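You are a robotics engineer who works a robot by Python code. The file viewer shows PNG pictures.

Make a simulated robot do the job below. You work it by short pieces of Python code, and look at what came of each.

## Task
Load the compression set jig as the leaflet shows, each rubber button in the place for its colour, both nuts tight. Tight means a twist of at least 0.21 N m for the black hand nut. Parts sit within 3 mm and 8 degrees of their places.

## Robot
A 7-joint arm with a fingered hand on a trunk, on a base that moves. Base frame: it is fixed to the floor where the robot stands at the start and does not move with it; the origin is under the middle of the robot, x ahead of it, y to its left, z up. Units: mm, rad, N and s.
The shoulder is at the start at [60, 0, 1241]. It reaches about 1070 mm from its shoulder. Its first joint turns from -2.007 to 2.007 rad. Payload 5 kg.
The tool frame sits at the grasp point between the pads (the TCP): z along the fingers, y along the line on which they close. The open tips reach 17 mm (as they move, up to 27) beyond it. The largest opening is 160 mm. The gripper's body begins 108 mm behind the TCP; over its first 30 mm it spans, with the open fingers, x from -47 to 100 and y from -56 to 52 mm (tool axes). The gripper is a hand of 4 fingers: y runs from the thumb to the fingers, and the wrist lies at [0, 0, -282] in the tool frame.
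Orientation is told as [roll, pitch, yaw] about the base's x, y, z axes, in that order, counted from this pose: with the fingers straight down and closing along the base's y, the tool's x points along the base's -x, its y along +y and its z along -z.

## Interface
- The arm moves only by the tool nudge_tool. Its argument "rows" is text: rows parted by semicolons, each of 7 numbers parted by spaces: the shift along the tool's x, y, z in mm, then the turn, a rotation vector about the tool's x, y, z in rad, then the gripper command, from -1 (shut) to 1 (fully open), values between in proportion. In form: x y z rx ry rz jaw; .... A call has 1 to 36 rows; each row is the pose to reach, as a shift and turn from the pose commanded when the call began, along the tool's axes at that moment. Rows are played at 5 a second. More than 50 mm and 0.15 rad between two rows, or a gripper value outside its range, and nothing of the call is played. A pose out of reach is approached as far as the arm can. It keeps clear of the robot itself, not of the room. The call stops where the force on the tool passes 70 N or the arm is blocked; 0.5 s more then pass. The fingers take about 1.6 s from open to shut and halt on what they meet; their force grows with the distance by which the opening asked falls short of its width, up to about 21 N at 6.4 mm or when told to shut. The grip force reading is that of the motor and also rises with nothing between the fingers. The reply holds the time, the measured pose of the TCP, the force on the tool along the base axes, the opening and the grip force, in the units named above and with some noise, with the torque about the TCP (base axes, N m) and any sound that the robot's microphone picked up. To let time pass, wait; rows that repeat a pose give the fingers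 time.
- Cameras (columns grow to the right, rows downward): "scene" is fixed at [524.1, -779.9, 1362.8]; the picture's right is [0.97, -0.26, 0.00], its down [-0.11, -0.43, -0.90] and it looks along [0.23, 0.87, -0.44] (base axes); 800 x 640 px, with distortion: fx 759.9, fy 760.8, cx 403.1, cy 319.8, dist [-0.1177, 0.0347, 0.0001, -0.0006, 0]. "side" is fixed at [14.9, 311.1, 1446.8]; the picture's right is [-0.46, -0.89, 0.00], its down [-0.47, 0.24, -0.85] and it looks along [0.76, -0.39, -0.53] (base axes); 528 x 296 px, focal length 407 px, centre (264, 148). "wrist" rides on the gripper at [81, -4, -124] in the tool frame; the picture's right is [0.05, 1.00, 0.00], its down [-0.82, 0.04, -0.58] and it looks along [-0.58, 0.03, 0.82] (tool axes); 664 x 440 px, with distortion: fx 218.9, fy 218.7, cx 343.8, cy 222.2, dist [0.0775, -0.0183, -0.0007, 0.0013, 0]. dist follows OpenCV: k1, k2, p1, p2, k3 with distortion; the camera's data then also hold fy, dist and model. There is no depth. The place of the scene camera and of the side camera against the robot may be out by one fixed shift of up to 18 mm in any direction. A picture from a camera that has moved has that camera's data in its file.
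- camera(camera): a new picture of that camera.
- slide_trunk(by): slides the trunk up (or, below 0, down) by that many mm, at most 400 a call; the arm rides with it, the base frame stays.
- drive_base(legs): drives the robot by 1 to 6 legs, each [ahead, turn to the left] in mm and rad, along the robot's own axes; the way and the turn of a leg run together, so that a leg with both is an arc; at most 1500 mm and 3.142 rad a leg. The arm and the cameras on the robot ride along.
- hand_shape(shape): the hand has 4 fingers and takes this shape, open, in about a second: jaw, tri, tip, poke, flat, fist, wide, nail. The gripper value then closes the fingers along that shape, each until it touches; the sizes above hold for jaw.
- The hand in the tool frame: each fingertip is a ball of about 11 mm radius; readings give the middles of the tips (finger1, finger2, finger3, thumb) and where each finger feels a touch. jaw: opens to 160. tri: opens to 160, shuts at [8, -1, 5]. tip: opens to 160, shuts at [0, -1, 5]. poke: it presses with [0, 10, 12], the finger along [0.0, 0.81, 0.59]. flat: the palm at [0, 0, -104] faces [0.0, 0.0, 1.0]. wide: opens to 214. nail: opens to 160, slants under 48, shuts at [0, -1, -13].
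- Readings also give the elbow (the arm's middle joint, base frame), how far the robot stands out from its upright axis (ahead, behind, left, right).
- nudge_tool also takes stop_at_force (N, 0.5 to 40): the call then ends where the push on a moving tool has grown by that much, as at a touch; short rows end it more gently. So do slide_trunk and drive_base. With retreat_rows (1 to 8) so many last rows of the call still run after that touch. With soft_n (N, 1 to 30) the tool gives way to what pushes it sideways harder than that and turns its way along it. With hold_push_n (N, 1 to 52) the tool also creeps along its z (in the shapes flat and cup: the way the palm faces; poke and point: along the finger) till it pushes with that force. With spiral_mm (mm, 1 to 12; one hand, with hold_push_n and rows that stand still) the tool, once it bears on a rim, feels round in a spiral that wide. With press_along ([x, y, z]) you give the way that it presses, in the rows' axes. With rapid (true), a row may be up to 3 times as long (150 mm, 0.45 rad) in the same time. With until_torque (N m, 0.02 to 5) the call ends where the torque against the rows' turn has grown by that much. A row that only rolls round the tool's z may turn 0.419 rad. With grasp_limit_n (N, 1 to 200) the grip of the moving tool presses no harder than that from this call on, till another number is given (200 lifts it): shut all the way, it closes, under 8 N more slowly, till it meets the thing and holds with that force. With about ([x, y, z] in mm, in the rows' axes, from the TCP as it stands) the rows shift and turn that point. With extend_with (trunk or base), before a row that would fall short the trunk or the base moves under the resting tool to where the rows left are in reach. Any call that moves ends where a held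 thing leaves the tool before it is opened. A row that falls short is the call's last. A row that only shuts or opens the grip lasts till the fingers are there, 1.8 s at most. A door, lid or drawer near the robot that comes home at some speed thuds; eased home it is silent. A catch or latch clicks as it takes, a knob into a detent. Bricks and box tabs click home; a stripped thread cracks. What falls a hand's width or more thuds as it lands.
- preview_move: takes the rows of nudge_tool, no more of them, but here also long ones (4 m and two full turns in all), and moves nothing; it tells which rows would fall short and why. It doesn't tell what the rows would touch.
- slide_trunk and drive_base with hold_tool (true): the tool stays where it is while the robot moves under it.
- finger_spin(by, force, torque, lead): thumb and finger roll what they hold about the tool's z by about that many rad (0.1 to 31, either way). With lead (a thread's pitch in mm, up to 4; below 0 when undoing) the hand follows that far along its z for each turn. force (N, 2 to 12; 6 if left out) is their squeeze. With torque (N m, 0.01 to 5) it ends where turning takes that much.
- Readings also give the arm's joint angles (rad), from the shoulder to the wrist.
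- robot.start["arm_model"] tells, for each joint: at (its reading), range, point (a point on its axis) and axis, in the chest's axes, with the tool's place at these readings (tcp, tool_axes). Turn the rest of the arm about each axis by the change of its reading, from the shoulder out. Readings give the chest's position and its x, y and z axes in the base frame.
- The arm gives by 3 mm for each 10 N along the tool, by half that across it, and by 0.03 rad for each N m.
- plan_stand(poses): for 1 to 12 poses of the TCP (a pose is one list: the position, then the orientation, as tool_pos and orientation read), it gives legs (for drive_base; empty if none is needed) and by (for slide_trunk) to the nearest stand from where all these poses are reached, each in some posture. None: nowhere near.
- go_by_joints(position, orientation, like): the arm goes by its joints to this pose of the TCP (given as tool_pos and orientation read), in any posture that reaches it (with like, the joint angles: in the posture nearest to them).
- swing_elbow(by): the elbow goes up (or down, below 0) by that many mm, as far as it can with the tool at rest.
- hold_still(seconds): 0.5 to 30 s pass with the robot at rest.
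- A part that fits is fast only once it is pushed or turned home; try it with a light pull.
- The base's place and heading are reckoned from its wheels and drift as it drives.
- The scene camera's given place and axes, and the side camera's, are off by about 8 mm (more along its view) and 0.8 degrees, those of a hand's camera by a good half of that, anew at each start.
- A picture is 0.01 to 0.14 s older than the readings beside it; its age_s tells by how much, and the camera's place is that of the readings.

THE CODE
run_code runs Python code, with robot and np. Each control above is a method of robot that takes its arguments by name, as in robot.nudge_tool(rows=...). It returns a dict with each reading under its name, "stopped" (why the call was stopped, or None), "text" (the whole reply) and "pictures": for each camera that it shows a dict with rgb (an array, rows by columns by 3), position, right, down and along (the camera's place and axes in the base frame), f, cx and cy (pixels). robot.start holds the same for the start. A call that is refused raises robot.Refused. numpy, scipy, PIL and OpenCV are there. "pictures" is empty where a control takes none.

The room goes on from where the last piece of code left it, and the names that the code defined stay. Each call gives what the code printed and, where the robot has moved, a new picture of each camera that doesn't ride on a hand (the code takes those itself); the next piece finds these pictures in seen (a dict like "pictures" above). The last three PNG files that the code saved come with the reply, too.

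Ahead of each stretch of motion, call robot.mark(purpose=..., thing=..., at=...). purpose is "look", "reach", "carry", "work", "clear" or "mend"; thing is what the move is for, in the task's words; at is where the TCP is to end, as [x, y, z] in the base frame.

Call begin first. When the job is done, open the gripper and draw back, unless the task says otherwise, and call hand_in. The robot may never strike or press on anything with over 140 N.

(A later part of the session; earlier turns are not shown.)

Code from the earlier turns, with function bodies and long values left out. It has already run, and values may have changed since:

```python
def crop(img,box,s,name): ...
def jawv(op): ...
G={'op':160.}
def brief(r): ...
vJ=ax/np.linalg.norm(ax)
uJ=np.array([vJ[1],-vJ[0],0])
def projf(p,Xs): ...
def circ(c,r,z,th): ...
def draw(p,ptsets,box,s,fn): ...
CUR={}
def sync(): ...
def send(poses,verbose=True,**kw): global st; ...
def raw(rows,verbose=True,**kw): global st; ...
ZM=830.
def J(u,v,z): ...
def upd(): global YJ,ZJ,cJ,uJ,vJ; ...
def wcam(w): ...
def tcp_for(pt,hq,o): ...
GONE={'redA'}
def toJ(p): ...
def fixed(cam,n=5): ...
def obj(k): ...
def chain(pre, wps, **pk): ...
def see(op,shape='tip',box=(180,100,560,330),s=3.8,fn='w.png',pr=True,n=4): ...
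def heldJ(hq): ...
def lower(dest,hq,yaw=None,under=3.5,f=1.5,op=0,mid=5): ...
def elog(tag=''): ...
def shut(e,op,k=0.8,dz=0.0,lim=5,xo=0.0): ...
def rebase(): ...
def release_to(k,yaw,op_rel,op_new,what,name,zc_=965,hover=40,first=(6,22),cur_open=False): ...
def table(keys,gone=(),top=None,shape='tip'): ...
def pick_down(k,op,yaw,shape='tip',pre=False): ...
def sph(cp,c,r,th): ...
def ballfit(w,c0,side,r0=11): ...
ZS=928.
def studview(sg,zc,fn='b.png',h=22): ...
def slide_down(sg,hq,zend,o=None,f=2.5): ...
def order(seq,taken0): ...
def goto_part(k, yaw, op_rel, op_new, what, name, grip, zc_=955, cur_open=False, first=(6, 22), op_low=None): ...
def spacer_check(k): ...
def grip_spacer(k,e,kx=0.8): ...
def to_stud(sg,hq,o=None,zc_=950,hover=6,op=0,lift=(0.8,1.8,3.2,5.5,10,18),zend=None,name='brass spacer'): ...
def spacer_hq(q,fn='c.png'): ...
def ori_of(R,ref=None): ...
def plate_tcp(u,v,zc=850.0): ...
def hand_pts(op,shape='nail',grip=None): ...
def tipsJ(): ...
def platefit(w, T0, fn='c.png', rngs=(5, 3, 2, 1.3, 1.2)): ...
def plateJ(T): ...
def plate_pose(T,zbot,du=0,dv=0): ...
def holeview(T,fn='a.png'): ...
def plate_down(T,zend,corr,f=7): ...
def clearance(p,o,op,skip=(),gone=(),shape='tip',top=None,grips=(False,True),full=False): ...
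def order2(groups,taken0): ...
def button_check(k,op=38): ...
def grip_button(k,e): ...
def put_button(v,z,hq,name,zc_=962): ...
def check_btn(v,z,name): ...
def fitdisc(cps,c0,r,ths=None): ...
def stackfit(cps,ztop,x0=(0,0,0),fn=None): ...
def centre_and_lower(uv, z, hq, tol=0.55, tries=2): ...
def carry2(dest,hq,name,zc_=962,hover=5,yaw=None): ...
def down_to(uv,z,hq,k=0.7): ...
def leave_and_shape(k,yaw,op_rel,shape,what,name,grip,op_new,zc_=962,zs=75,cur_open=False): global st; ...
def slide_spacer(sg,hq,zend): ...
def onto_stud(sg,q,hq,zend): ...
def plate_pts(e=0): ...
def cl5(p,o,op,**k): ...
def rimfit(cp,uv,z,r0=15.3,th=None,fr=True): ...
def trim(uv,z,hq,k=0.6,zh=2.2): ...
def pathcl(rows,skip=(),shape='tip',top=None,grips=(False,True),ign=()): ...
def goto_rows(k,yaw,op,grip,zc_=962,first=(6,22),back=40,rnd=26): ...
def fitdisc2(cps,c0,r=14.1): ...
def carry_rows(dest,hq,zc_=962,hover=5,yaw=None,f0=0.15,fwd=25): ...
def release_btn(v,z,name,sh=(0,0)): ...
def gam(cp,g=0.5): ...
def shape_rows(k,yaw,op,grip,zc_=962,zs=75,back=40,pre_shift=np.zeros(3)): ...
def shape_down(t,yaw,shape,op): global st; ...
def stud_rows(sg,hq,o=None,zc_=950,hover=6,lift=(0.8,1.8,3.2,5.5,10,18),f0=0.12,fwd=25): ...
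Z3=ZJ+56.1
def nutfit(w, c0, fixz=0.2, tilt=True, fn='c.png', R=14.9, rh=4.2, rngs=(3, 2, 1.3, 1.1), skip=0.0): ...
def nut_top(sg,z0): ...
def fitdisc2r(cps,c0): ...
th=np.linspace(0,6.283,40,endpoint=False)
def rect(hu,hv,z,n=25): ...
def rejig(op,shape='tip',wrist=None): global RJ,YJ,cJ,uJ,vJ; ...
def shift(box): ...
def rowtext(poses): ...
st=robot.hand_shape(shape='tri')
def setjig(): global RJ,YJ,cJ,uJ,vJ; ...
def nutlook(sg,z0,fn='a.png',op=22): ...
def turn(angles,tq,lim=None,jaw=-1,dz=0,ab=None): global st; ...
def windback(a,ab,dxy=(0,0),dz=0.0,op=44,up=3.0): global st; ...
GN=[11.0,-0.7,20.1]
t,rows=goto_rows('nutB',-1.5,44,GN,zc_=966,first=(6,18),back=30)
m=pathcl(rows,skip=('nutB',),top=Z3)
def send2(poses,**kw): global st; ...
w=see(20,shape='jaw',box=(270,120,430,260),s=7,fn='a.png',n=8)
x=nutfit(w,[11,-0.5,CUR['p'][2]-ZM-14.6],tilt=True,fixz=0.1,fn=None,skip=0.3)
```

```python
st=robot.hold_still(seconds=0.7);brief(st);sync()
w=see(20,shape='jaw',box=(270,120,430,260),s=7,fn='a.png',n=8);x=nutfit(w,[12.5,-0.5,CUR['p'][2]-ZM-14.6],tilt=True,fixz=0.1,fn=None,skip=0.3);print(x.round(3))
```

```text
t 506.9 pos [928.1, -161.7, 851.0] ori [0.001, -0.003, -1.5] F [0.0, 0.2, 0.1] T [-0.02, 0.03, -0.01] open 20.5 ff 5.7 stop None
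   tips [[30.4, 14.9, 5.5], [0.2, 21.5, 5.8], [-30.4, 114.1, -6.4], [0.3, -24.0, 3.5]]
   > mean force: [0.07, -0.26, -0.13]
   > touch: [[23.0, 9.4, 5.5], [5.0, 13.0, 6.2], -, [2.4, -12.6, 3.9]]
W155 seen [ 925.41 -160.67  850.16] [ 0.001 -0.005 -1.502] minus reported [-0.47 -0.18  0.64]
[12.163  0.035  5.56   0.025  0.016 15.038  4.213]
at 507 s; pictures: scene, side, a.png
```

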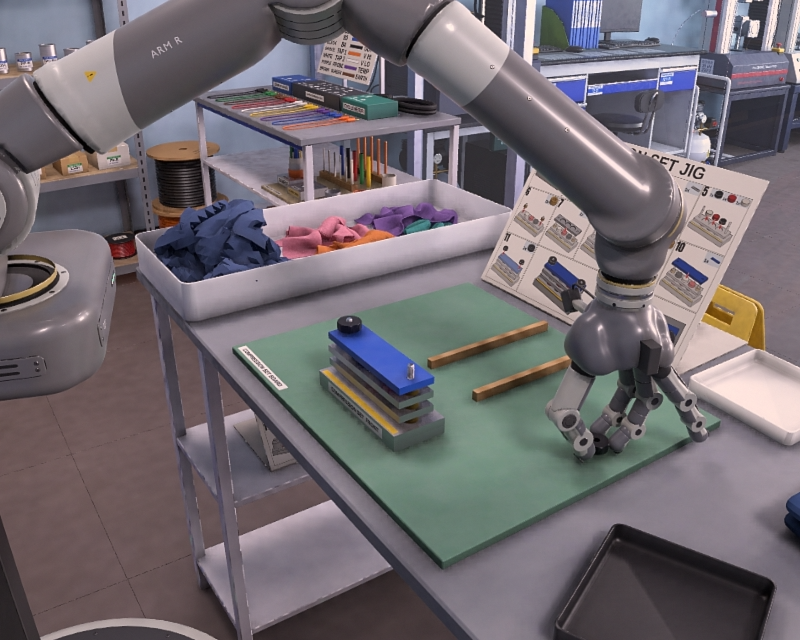

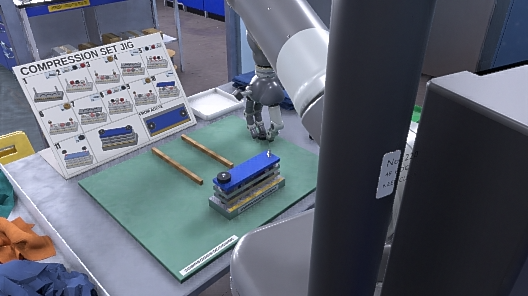

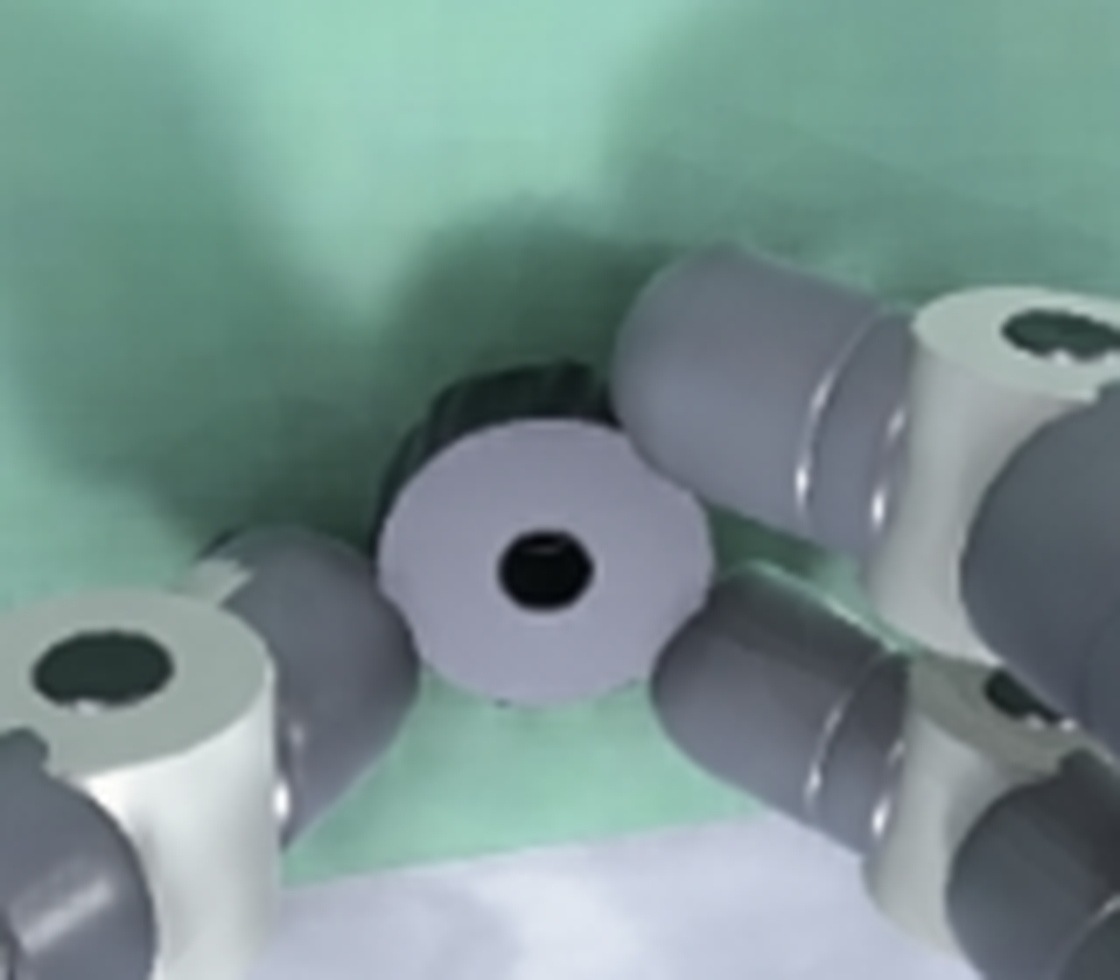

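```python
hq=x[:3]+[0,0,14.6];Y0=0.2;BIAS=np.array([-0.3,0.2,-1.0])
t,rows=stud_rows(-1,hq,o=np.array([0,0,Y0]),zc_=962,hover=7,lift=(1.5,4,9,18,32),f0=0.2,fwd=30);m=pathcl(rows,top=Z3)
robot.mark(purpose='carry',thing='black hand nut',at=tcp_for(J(0,-70,Z3+5),hq,Y0).round(1).tolist());send2(rows)
w=see(20,shape='jaw',box=(230,100,470,280),s=5.5,fn='a.png',n=10);x1=nutfit(w,x[:3],fixz=0.3,skip=0.3,fn=None,rngs=(2,1.3,1.1));print(x1.round(3));hq=x1[:3]+[0,0,14.6];print(heldJ(hq).round(2));elog()
stackfit([CUR['cam']],Z3);sc=fixed('scene',16);sd=fixed('side',16);stackfit([sc,sd],Z3)
c=CUR['p']+CUR['R']@x1[:3];q,P=fitdisc2([gam(sc),gam(sd),gam(CUR['cam'])],c,15.05);print('held nut top, all cameras',toJ(q[:3]).round(2),q[3:].round(3))
u=projf(sc,J(0,-70,ZS+5))[0].astype(int);draw(gam(sc),[circ(c,15.05,c[2],th),circ(J(0,-70,0),3,ZS,th),circ(J(0,-70,0),4,Z3,th)],(u[0]-35,u[1]-30,u[0]+35,u[1]+30),15,'b.png');
```

```text
0:wtray 67 | 1:wtray 68 | 2:wtray 69 | 3:wtray 72 | 4:wtray 79 | 5:wtray 91 | 6:wtray 121 | 7:tray 141 | 8:rail-1 135 | 9:rail-1 123 | 10:stack 110 | 11:stack 97 | 12:stack 83 | 13:stack 67 | 14:stack 52 | 15:stack 43 | 16:stud-1 32 | 17:stud-1 25 | 18:stud-1 21 | 19:stud-1 19 | 20:stud-1 18 | 21:stud-1 18
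t 512.0 pos [736.5, -63.3, 957.7] ori [0.004, 0.001, 0.199] F [-0.1, 0.6, -0.9] T [-0.02, -0.04, -0.02] open 19.1 ff 8.3 stop None
   tips [[29.8, 14.6, 5.9], [0.0, 20.5, 7.0], [-29.6, 94.6, 3.9], [-0.6, -22.6, 4.0]]
   > touch: [[23.5, 10.7, 6.1], [4.1, 13.9, 5.2], -, [2.9, -13.2, 3.9]]
   > joints allow a turn about the tool's z of: [6.283, -0.873]
   elbow [455.6, 14.2, 1505.8]
W156 seen [735.85 -62.55 957.29] [0.004 0.002 0.2  ] minus reported [-0.51  0.17  0.5 ]
[12.237  0.127  5.542  0.01   0.009 15.117  4.211]
[  0.63 -69.55  82.09]
 cmd [736.2 -63.3 957.1] seen-cmd [-0.36  0.74  0.23] [ 0.004  0.003 -0.   ] tool_pos-cmd [ 0.3 -0.   0.6]
plate on the studs: du,dv,yaw,dz [ 0.2    0.171 -0.002  0.374]
plate on the studs: du,dv,yaw,dz [ 0.217  0.11  -0.001 -0.392]
held nut top, all cameras [ -0.22 -70.9   97.25] [ 0.109 -0.075 -0.855 -0.637 -0.543]
at 512 s; pictures: scene, side, a.png, b.png
```

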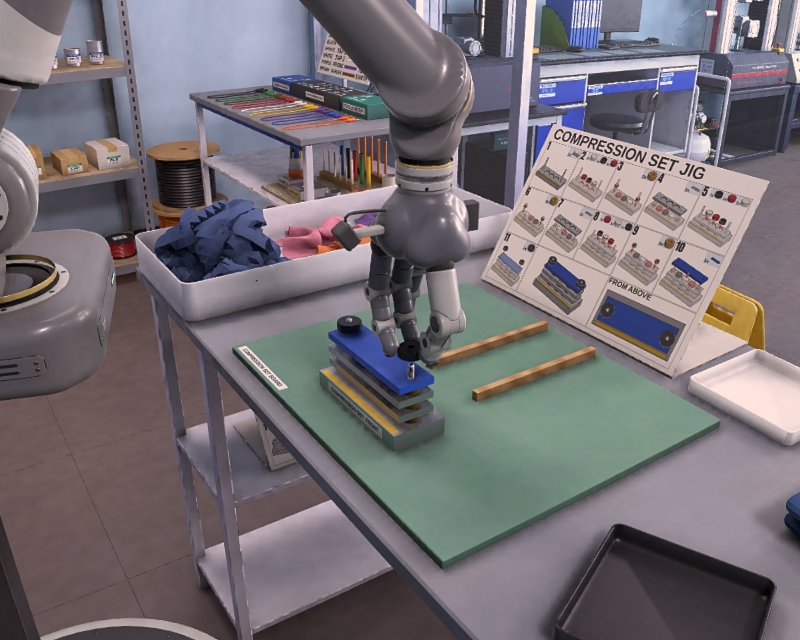

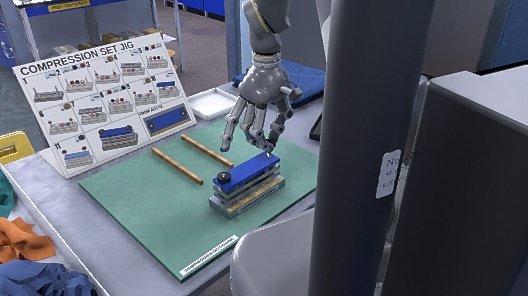

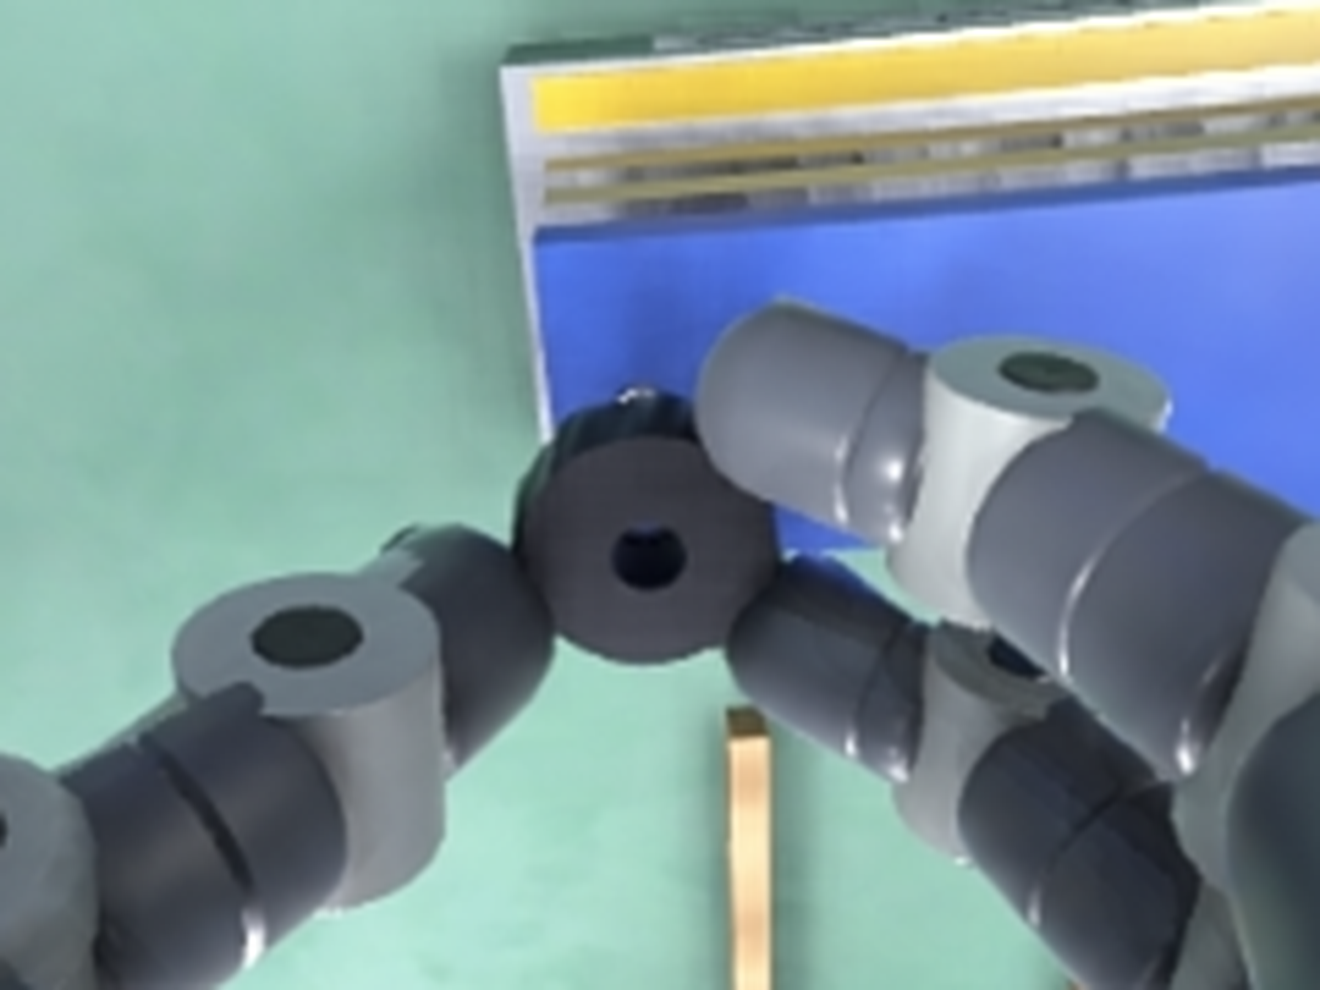

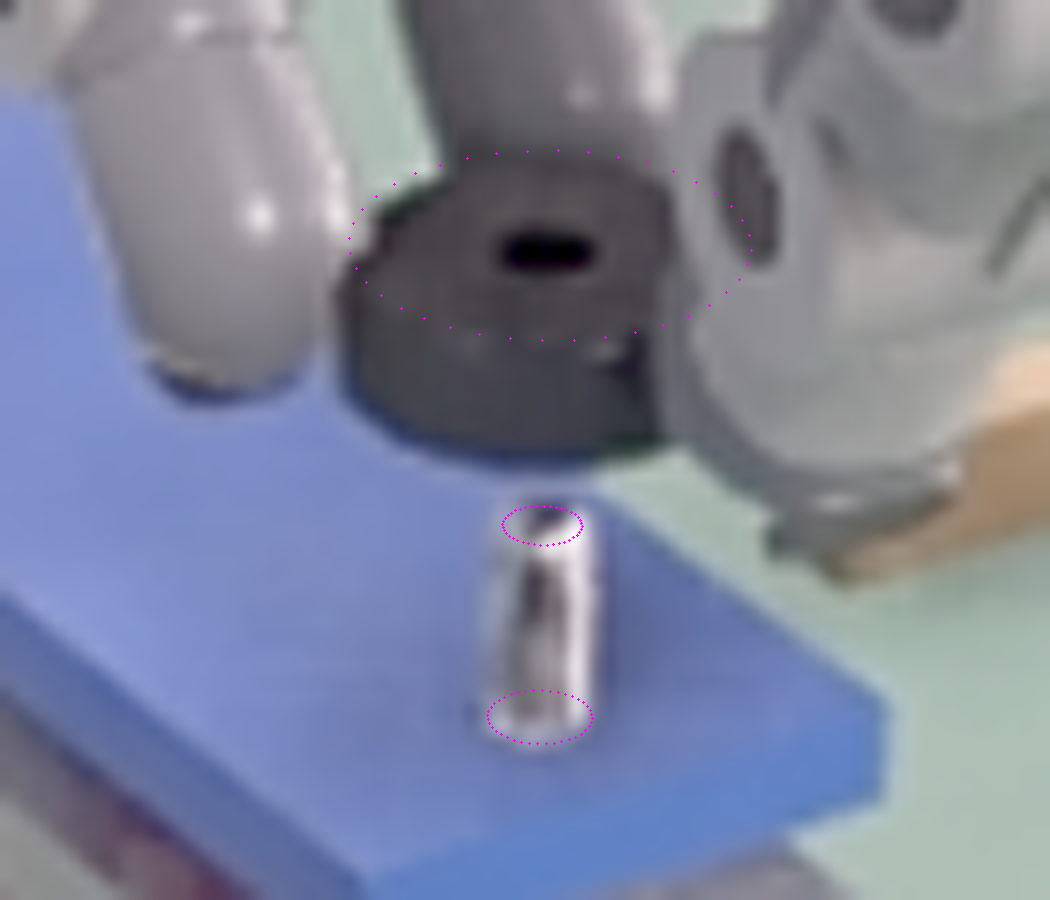

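```python
robot.mark(purpose='carry',thing='right black hand nut',at=[float(v) for v in tcp_for(J(0.1,-69.9,ZJ+61),hq,0.2).round(1)])
e=trim((0.1,-69.9),ZS,hq,k=0.5,zh=2);print(e,st['ft_force'],st['opening'],st['touch'])
```

```text
trimmed to [  1.31 -69.2   74.47] wanted (0.1, -69.9)
[-1.208 -0.703] [0.2, 0.5, -0.8] 19.1 [[22.8, 9.5, 6.3], [4.0, 13.1, 4.3], None, [3.2, -13.6, 3.6]]
at 513 s; pictures: scene, side
```

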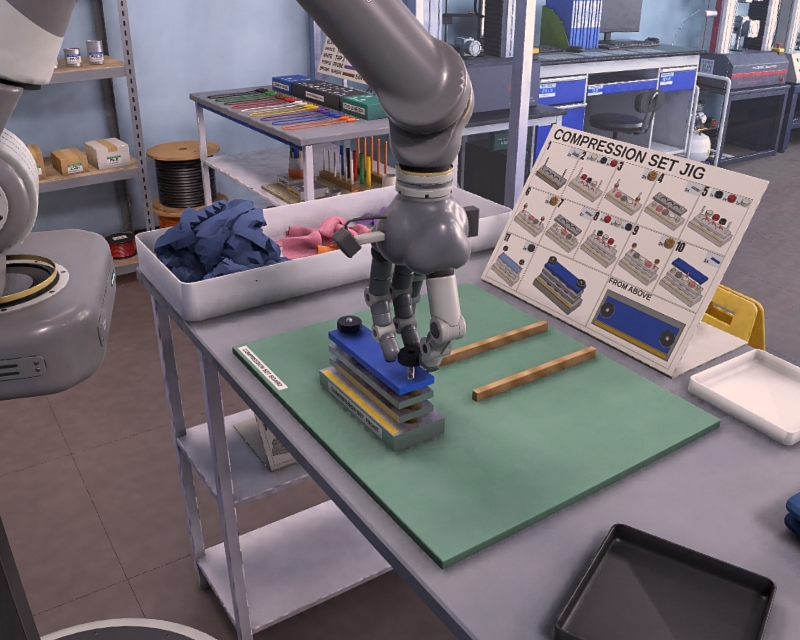

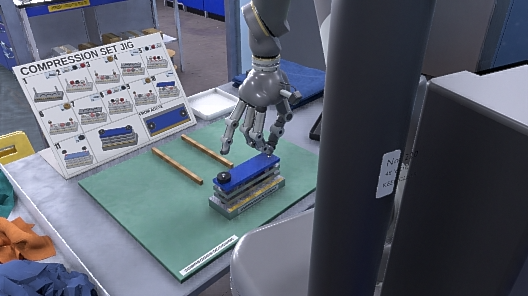

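```python
print(st['tool_pos'],st['orientation']);elog('hover')
for i in range(3):
    w=see(22,shape='jaw',box=(270,120,430,280),s=6,fn='a.png',n=8,pr=True);print(heldJ(hq).round(2))
print(x1)
c0=x1[:3];x2=nutfit(w,c0,fixz=0.3,tilt=False,fn='b.png',rngs=(2,1.3,1.1),skip=0.3);print(x2,heldJ(x2[:3]))
sc=fixed('scene',8)
crop(sc['rgb'],(370,320,460,410),10,'c.png')
```

```text
[736.2, -63.1, 949.7] [0.004, 0.001, 0.199]
hover cmd [736.1 -63.4 950. ] seen-cmd [ 0.33  1.45 -0.33] [ 0.002  0.004 -0.   ] tool_pos-cmd [ 0.1  0.3 -0.3]
W158 seen [736.34 -62.07 949.83] [0.003 0.003 0.2  ] minus reported [-0.06 -0.1   0.18]
[  1.23 -69.26  74.64]
W159 seen [736.34 -62.07 949.82] [0.003 0.002 0.199] minus reported [-0.   -0.   -0.01]
[  1.23 -69.26  74.63]
W160 seen [736.34 -62.07 949.83] [0.003 0.002 0.199] minus reported [ 0.   -0.01  0.01]
[  1.23 -69.27  74.64]
[12.237  0.127  5.542  0.01   0.009 15.117  4.211]
[12.245  0.148  5.527  0.     0.    15.054  4.186] [  1.258 -69.298  89.252]
at 513 s; pictures: scene, side, a.png, b.png, c.png
```

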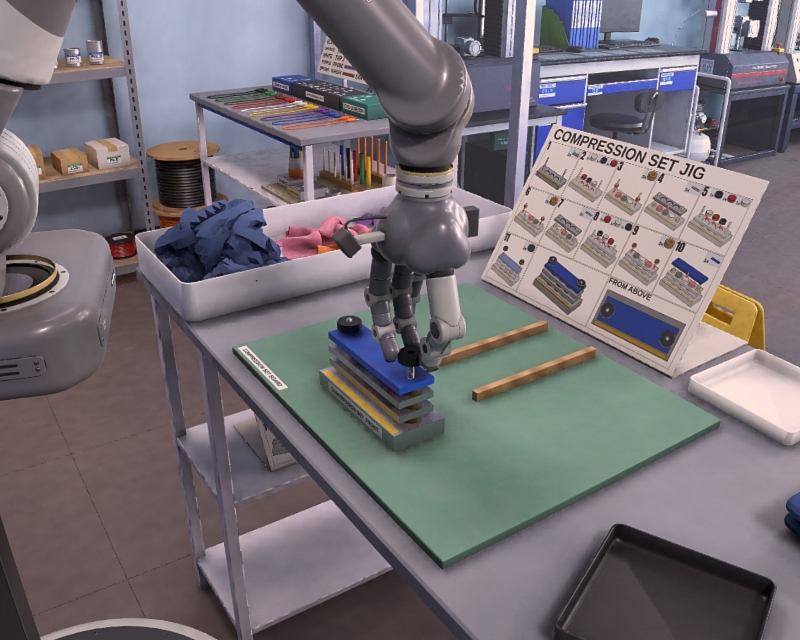

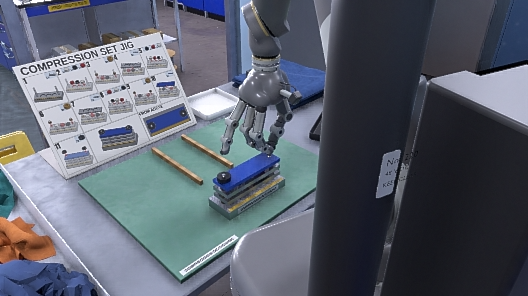

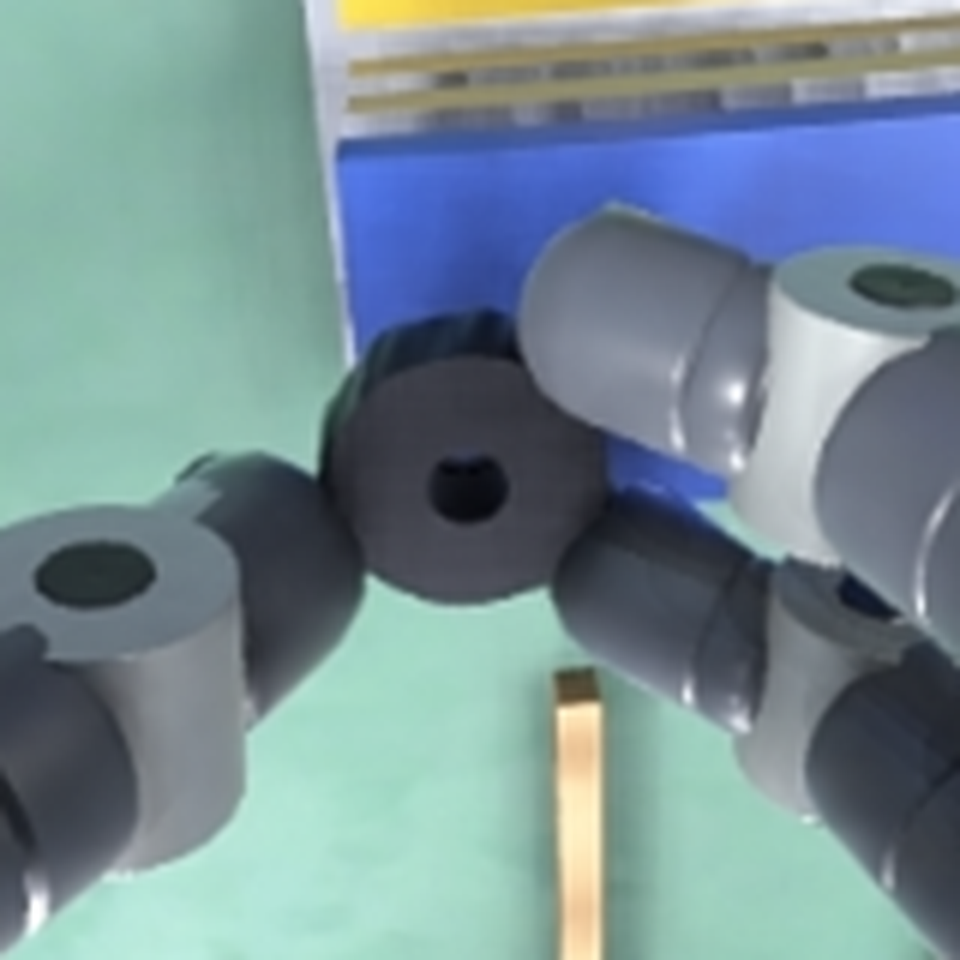

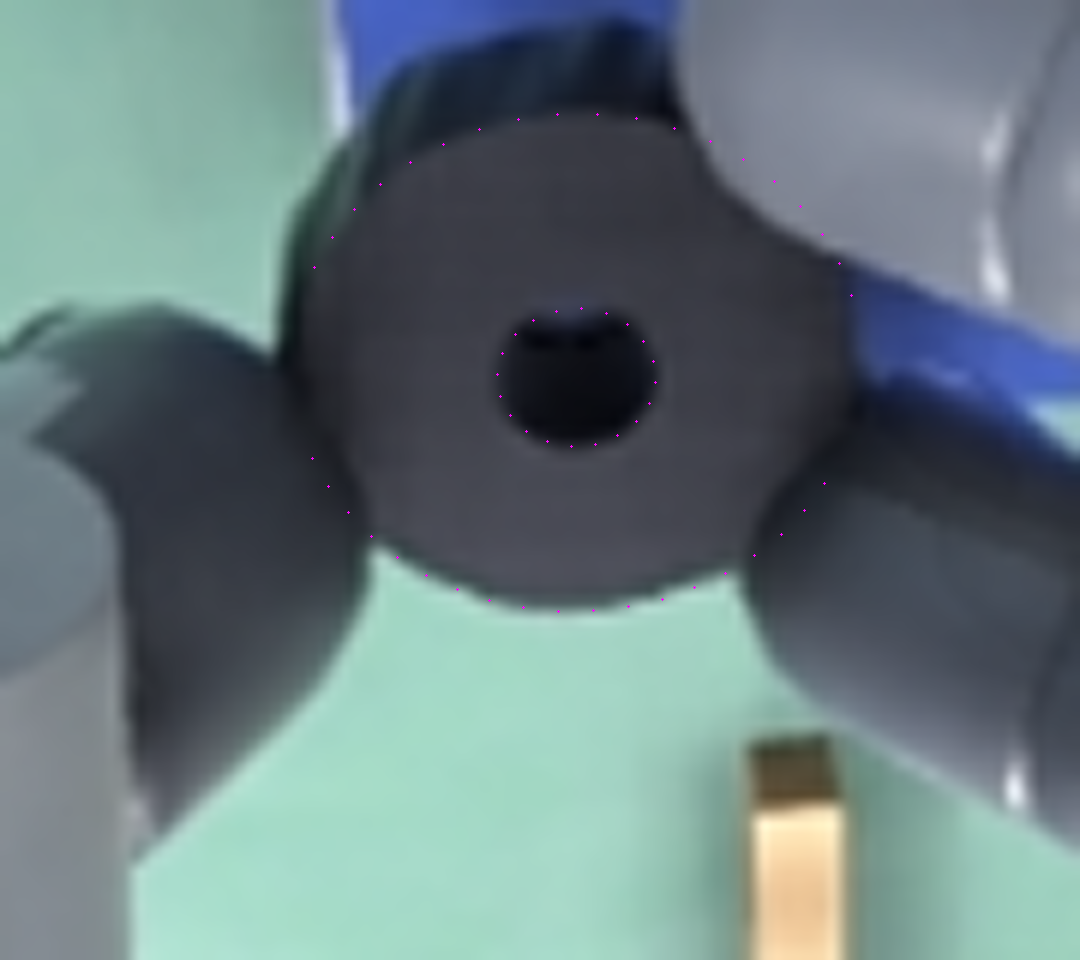

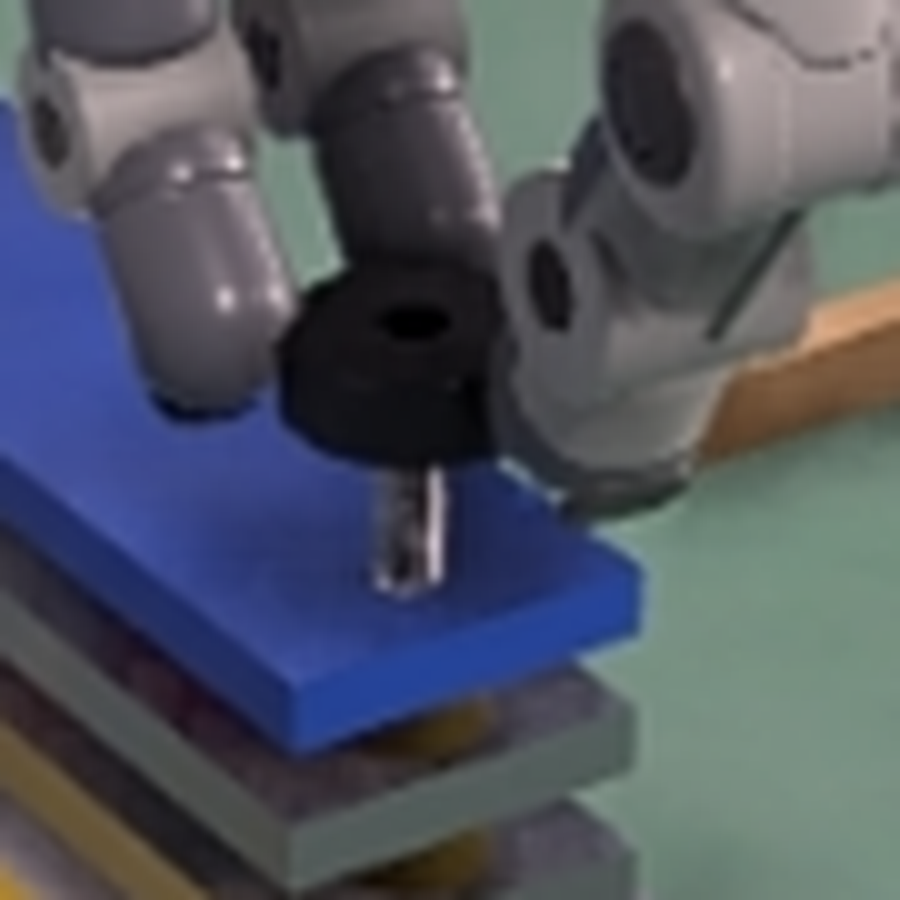

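```python
h=heldJ(hq);e=np.array([0.15,-69.85])-h[:2];p=CUR['p'].copy();o=CUR['o'].copy();c=0.8*(e[0]*uJ+e[1]*vJ);print(e,c)
poses=[(p+c*0.7-[0,0,0.3],o,0),(p+c-[0,0,0.8],o,0)]+[(p+c-[0,0,z],o,0) for z in (1.5,2.3,3.2,4.2,5.5,7)]
send(poses,stop_at_force=3)
w=see(22,shape='jaw',box=(270,120,430,280),s=6,fn='a.png',n=8,pr=True);print(heldJ(hq).round(2))
x2=nutfit(w,x1[:3],fixz=0.3,tilt=False,fn=None,rngs=(2,1.3,1.1),skip=0.3);print(x2,heldJ(x2[:3]))
sc=fixed('scene',8)
crop(sc['rgb'],(370,320,460,410),10,'c.png')
```

```text
[-1.084 -0.582] [-0.675 -0.717 -0.   ]
t 514.8 pos [735.2, -64.4, 943.5] ori [0.004, 0.001, 0.199] F [0.5, 0.2, -1.9] T [0.03, -0.02, 0.01] open 19.5 ff 7.9 stop None
   tips [[29.8, 14.6, 5.9], [0.0, 20.5, 7.0], [-29.6, 94.6, 3.9], [-0.6, -22.6, 4.0]]
   > touch: [[22.8, 9.9, 6.1], [3.9, 12.9, 5.5], -, [2.7, -12.8, 4.2]]
   > joints allow a turn about the tool's z of: [6.283, -1.396]
   cam pose [735.4 -63.1 942.4] [0.004 0.001 0.199] err [-0.3 -0.3 -0.5]
W161 seen [735.41 -63.32 943.8 ] [0.004 0.001 0.199] minus reported [ 0.03 -0.19  1.43]
[ -0.02 -70.15  68.59]
[12.329  0.089  5.524  0.    -0.    15.076  4.261] [ -0.103 -70.234  83.213]
at 515 s; pictures: scene, side, a.png, c.png
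```

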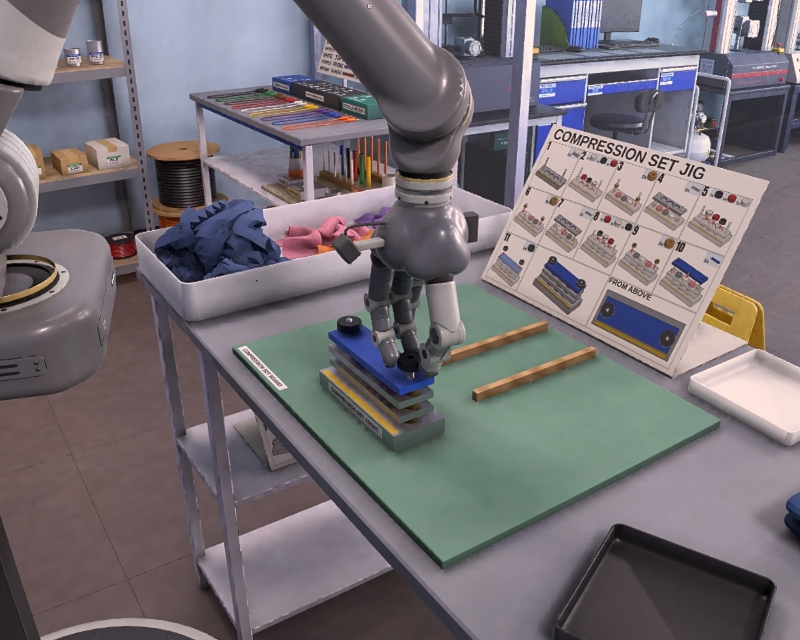

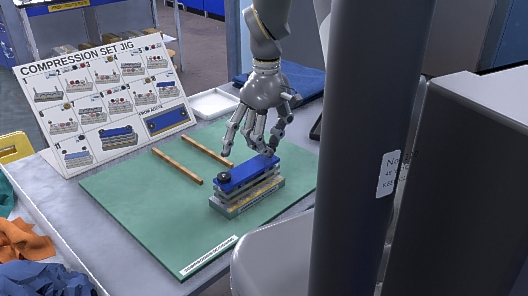

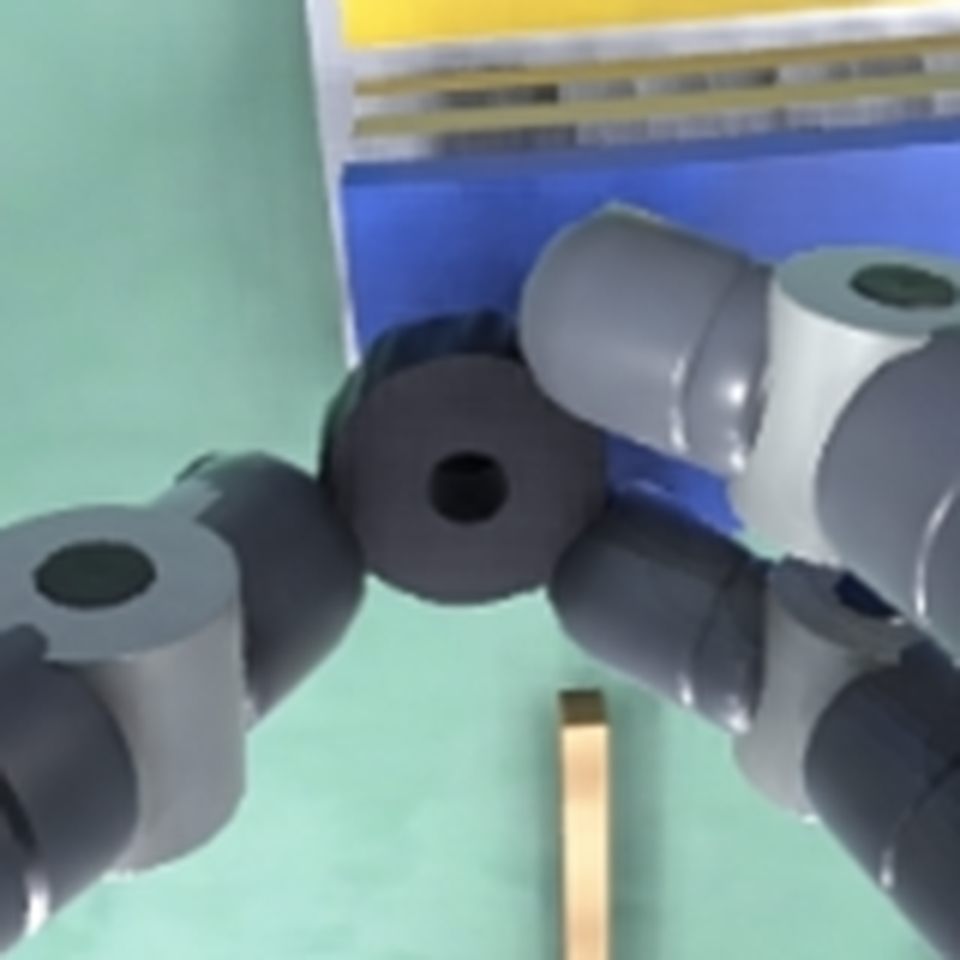

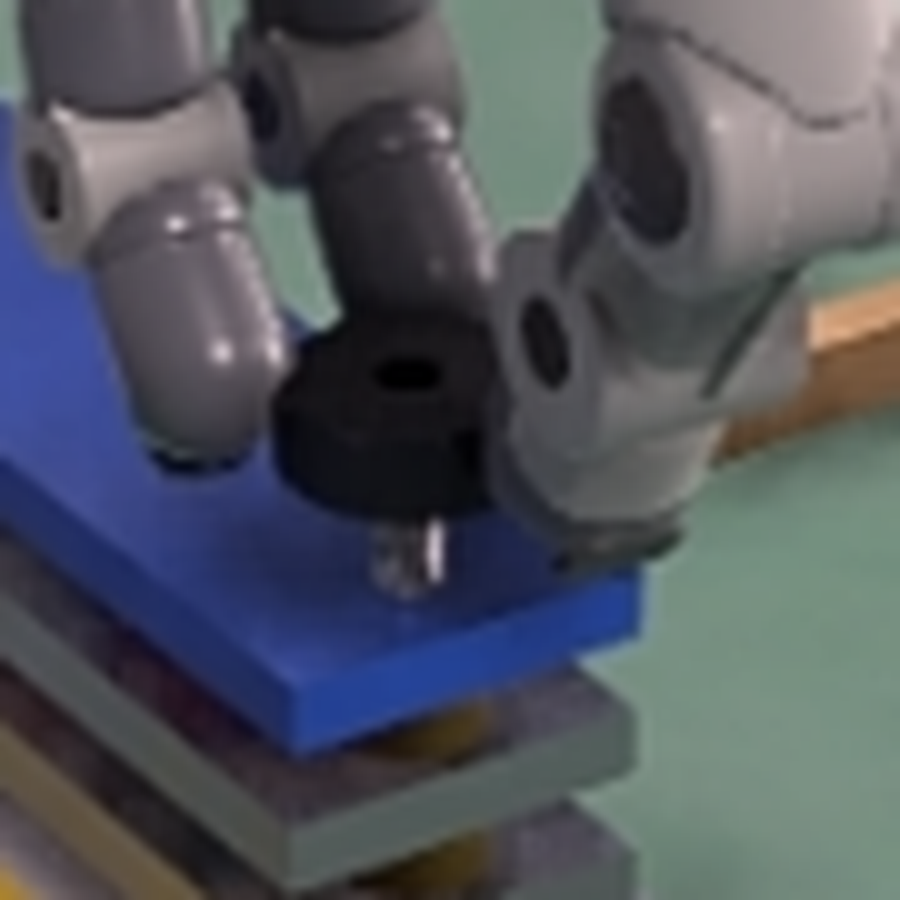

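```python
p=CUR['p'].copy();o=CUR['o'].copy();c=np.array([0.05,0.2,0])
send([(p+c-[0,0,z],o,0) for z in (2,4,5.5,6.5,7.3,8,8.6,9.2)],stop_at_force=3)
w=see(22,shape='jaw',box=(270,120,430,280),s=6,fn='a.png',n=8,pr=True);print(heldJ(hq).round(2))
x2=nutfit(w,x1[:3],fixz=0.3,tilt=False,fn=None,rngs=(2,1.3,1.1),skip=0.3);print(x2,heldJ(x2[:3]),'TCP over plate',CUR['p'][2]-Z3)
elog()
sc=fixed('scene',8)
crop(sc['rgb'],(370,320,460,410),10,'c.png')
```

```text
t 516.3 pos [736.1, -62.6, 937.8] ori [0.004, 0.001, 0.199] F [3.0, -0.4, -2.1] T [0.02, -0.01, -0.02] open 19.4 ff 7.8 stop stopped in row 5: the force on the tool changed by as much as was asked; the commanded pose now lies on the row's line, as far along as the tool got
   tips [[29.8, 14.6, 5.9], [0.0, 20.5, 7.0], [-29.6, 94.6, 3.9], [-0.6, -22.6, 4.0]]
   > touch: [[22.9, 10.3, 6.2], [3.8, 12.5, 5.5], -, [3.6, -13.1, 4.6]]
   > joints allow a turn about the tool's z of: [6.283, -1.571]
   > stopped in row 5: the force on the tool changed by as much as was asked; the commanded pose now lies on the row's line, as far along as the tool got
   cam pose [736.5 -62.8 936.7] [0.004 0.001 0.197] err [1.1 0.3 2.1]
W162 seen [735.51 -62.8  937.31] [0.004 0.002 0.199] minus reported [-1.    0.01  0.63]
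[  0.24 -69.67  62.11]
[12.311 -0.296  5.53   0.    -0.    15.     4.237] [  0.132 -70.147  76.717] TCP over plate 26.125823205249958
 cmd [735.4 -64.1 937.1] seen-cmd [0.1  1.26 0.16] [ 0.005  0.003 -0.001] tool_pos-cmd [0.7 1.5 0.7]
at 516 s; pictures: scene, side, a.png, c.png
```

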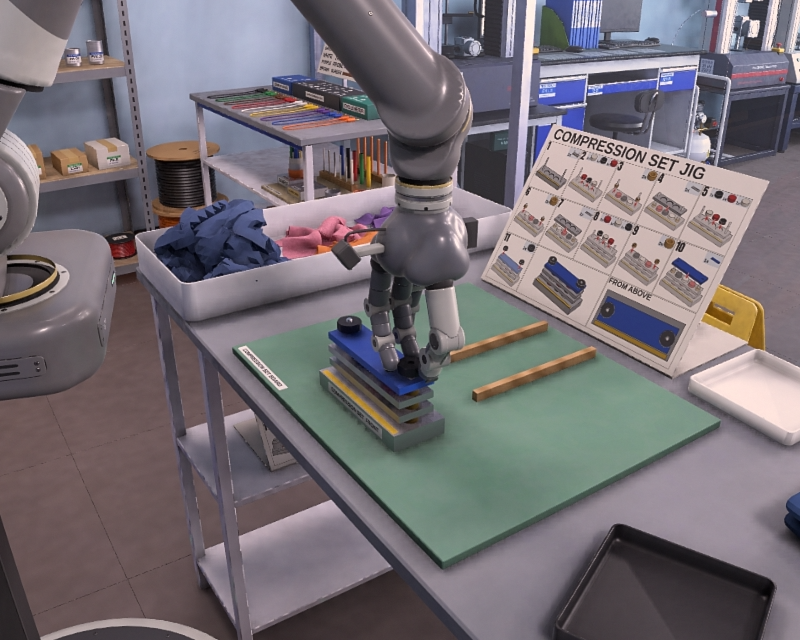

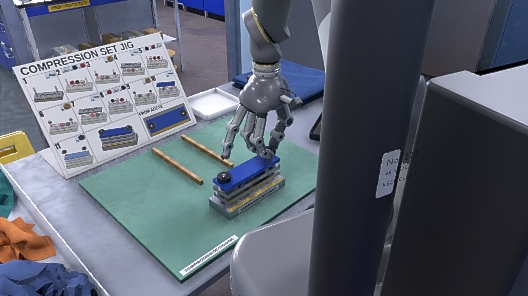

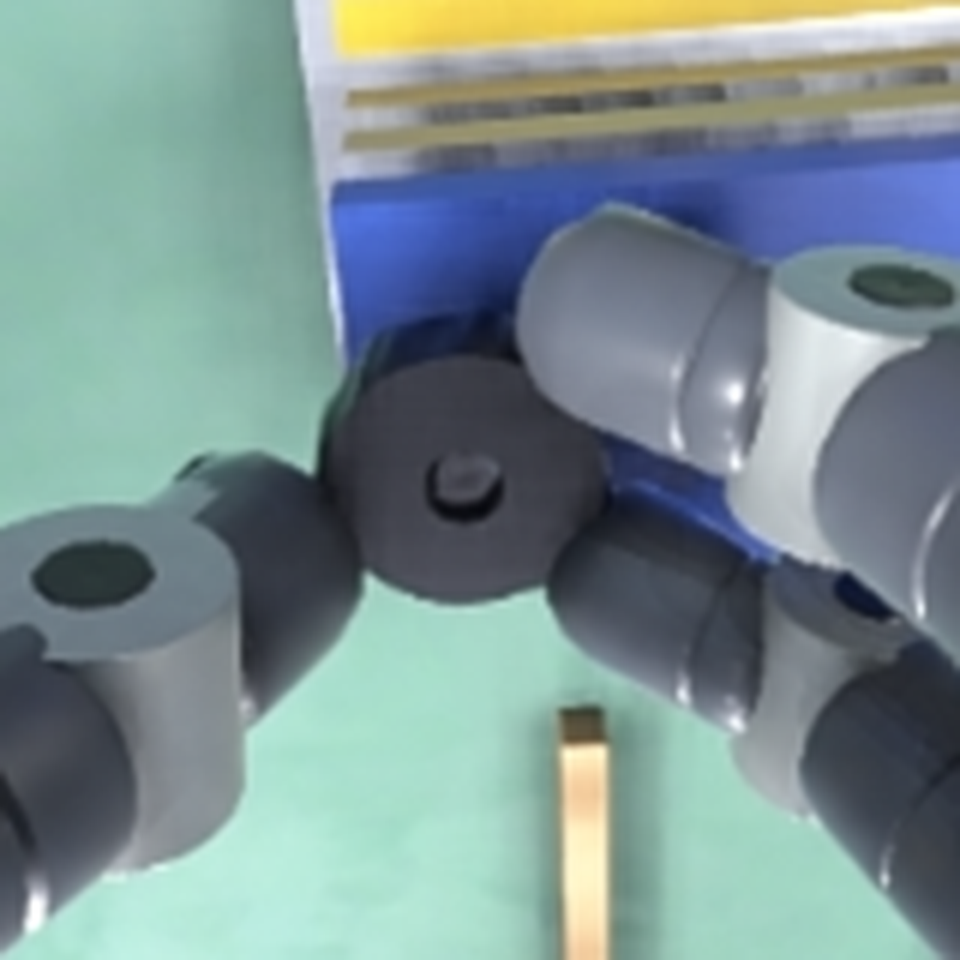

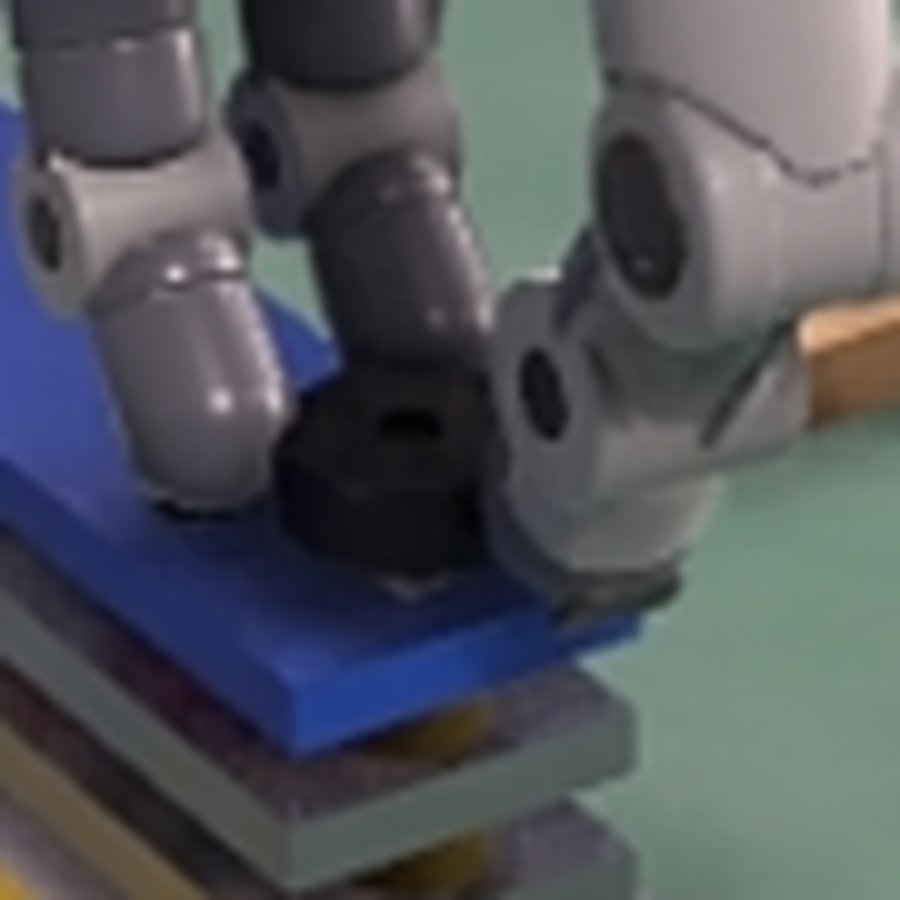

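```python
robot.mark(purpose='work',thing='right black hand nut',at=[float(v) for v in (J(0.1,-69.9,Z3+24)).round(1)])
def stroke(total,ab,tq=0.15,lim=10,first=(),z0=0.0,sh=(0,0),lead=0.199,step=0.146,a0=0.0):
    global st
    y=CUR['o'][2];rows=['%.2f %.2f %.2f 0 0 %.4f -1'%tuple(r) for r in first]
    n=int(np.ceil((total-a0-0.07)/step));an=list(a0+(total-a0-0.07)*np.arange(1,n+1)/n)+[total]
    rows+=['%.2f %.2f %.2f 0 0 %.4f -1'%(sh[0],sh[1],z0+lead*a,a) for a in an]
    assert len(rows)<=36,len(rows)
    st=robot.nudge_tool(rows=';'.join(rows),about=list(ab),grasp_limit_n=lim,until_torque=tq)
    yn=st['orientation'][2];want=y-(total if not st['stopped'] else total/2);yn+=2*np.pi*np.round((want-yn)/(2*np.pi));CUR['yt']=yn;G['op']=0;sync()
    r_=CUR['R']@np.array(ab);Tz=st['torque'][2]-np.cross(r_/1000,st['ft_force'])[2]
    print('t',st['time_s'],'turned %.3f'%(y-CUR['o'][2]),'F',st['ft_force'],'T',st['torque'],'about the nut %.3f'%Tz,'grip',st['opening'],st['finger_force'],'elbow',st['elbow'],'\n  touch',st.get('touch'),'\n  stop:',st['stopped'],st.get('sound'));return y-CUR['o'][2]
TURN=[stroke(4.4,[10.9,-0.2,0],first=[(-0.3,-0.06,0.5,0.02),(-0.45,-0.1,1.0,0.08)],z0=1.1,sh=(-0.45,-0.1),a0=0.08)]
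x2=nutlook(-1,75.0);print(CUR['o'])
```

```text
t 523.2 turned 4.403 F [-3.2, 3.9, 0.5] T [0.0, 0.04, 0.03] about the nut 0.039 grip 19.4 10.4 elbow [505.0, 223.1, 1390.7] 
  touch [[22.9, 9.6, 5.9], [4.7, 13.1, 5.6], None, [3.2, -13.9, 3.6]] 
  stop: None None
yaw -4.20 nut in tool [12.19  0.3   4.58] in jig [ -0.17 -70.1   75.01] TCP over plate 23.53
[ 0.004 -0.003 -4.202]
at 523 s; pictures: scene, side, a.png
```

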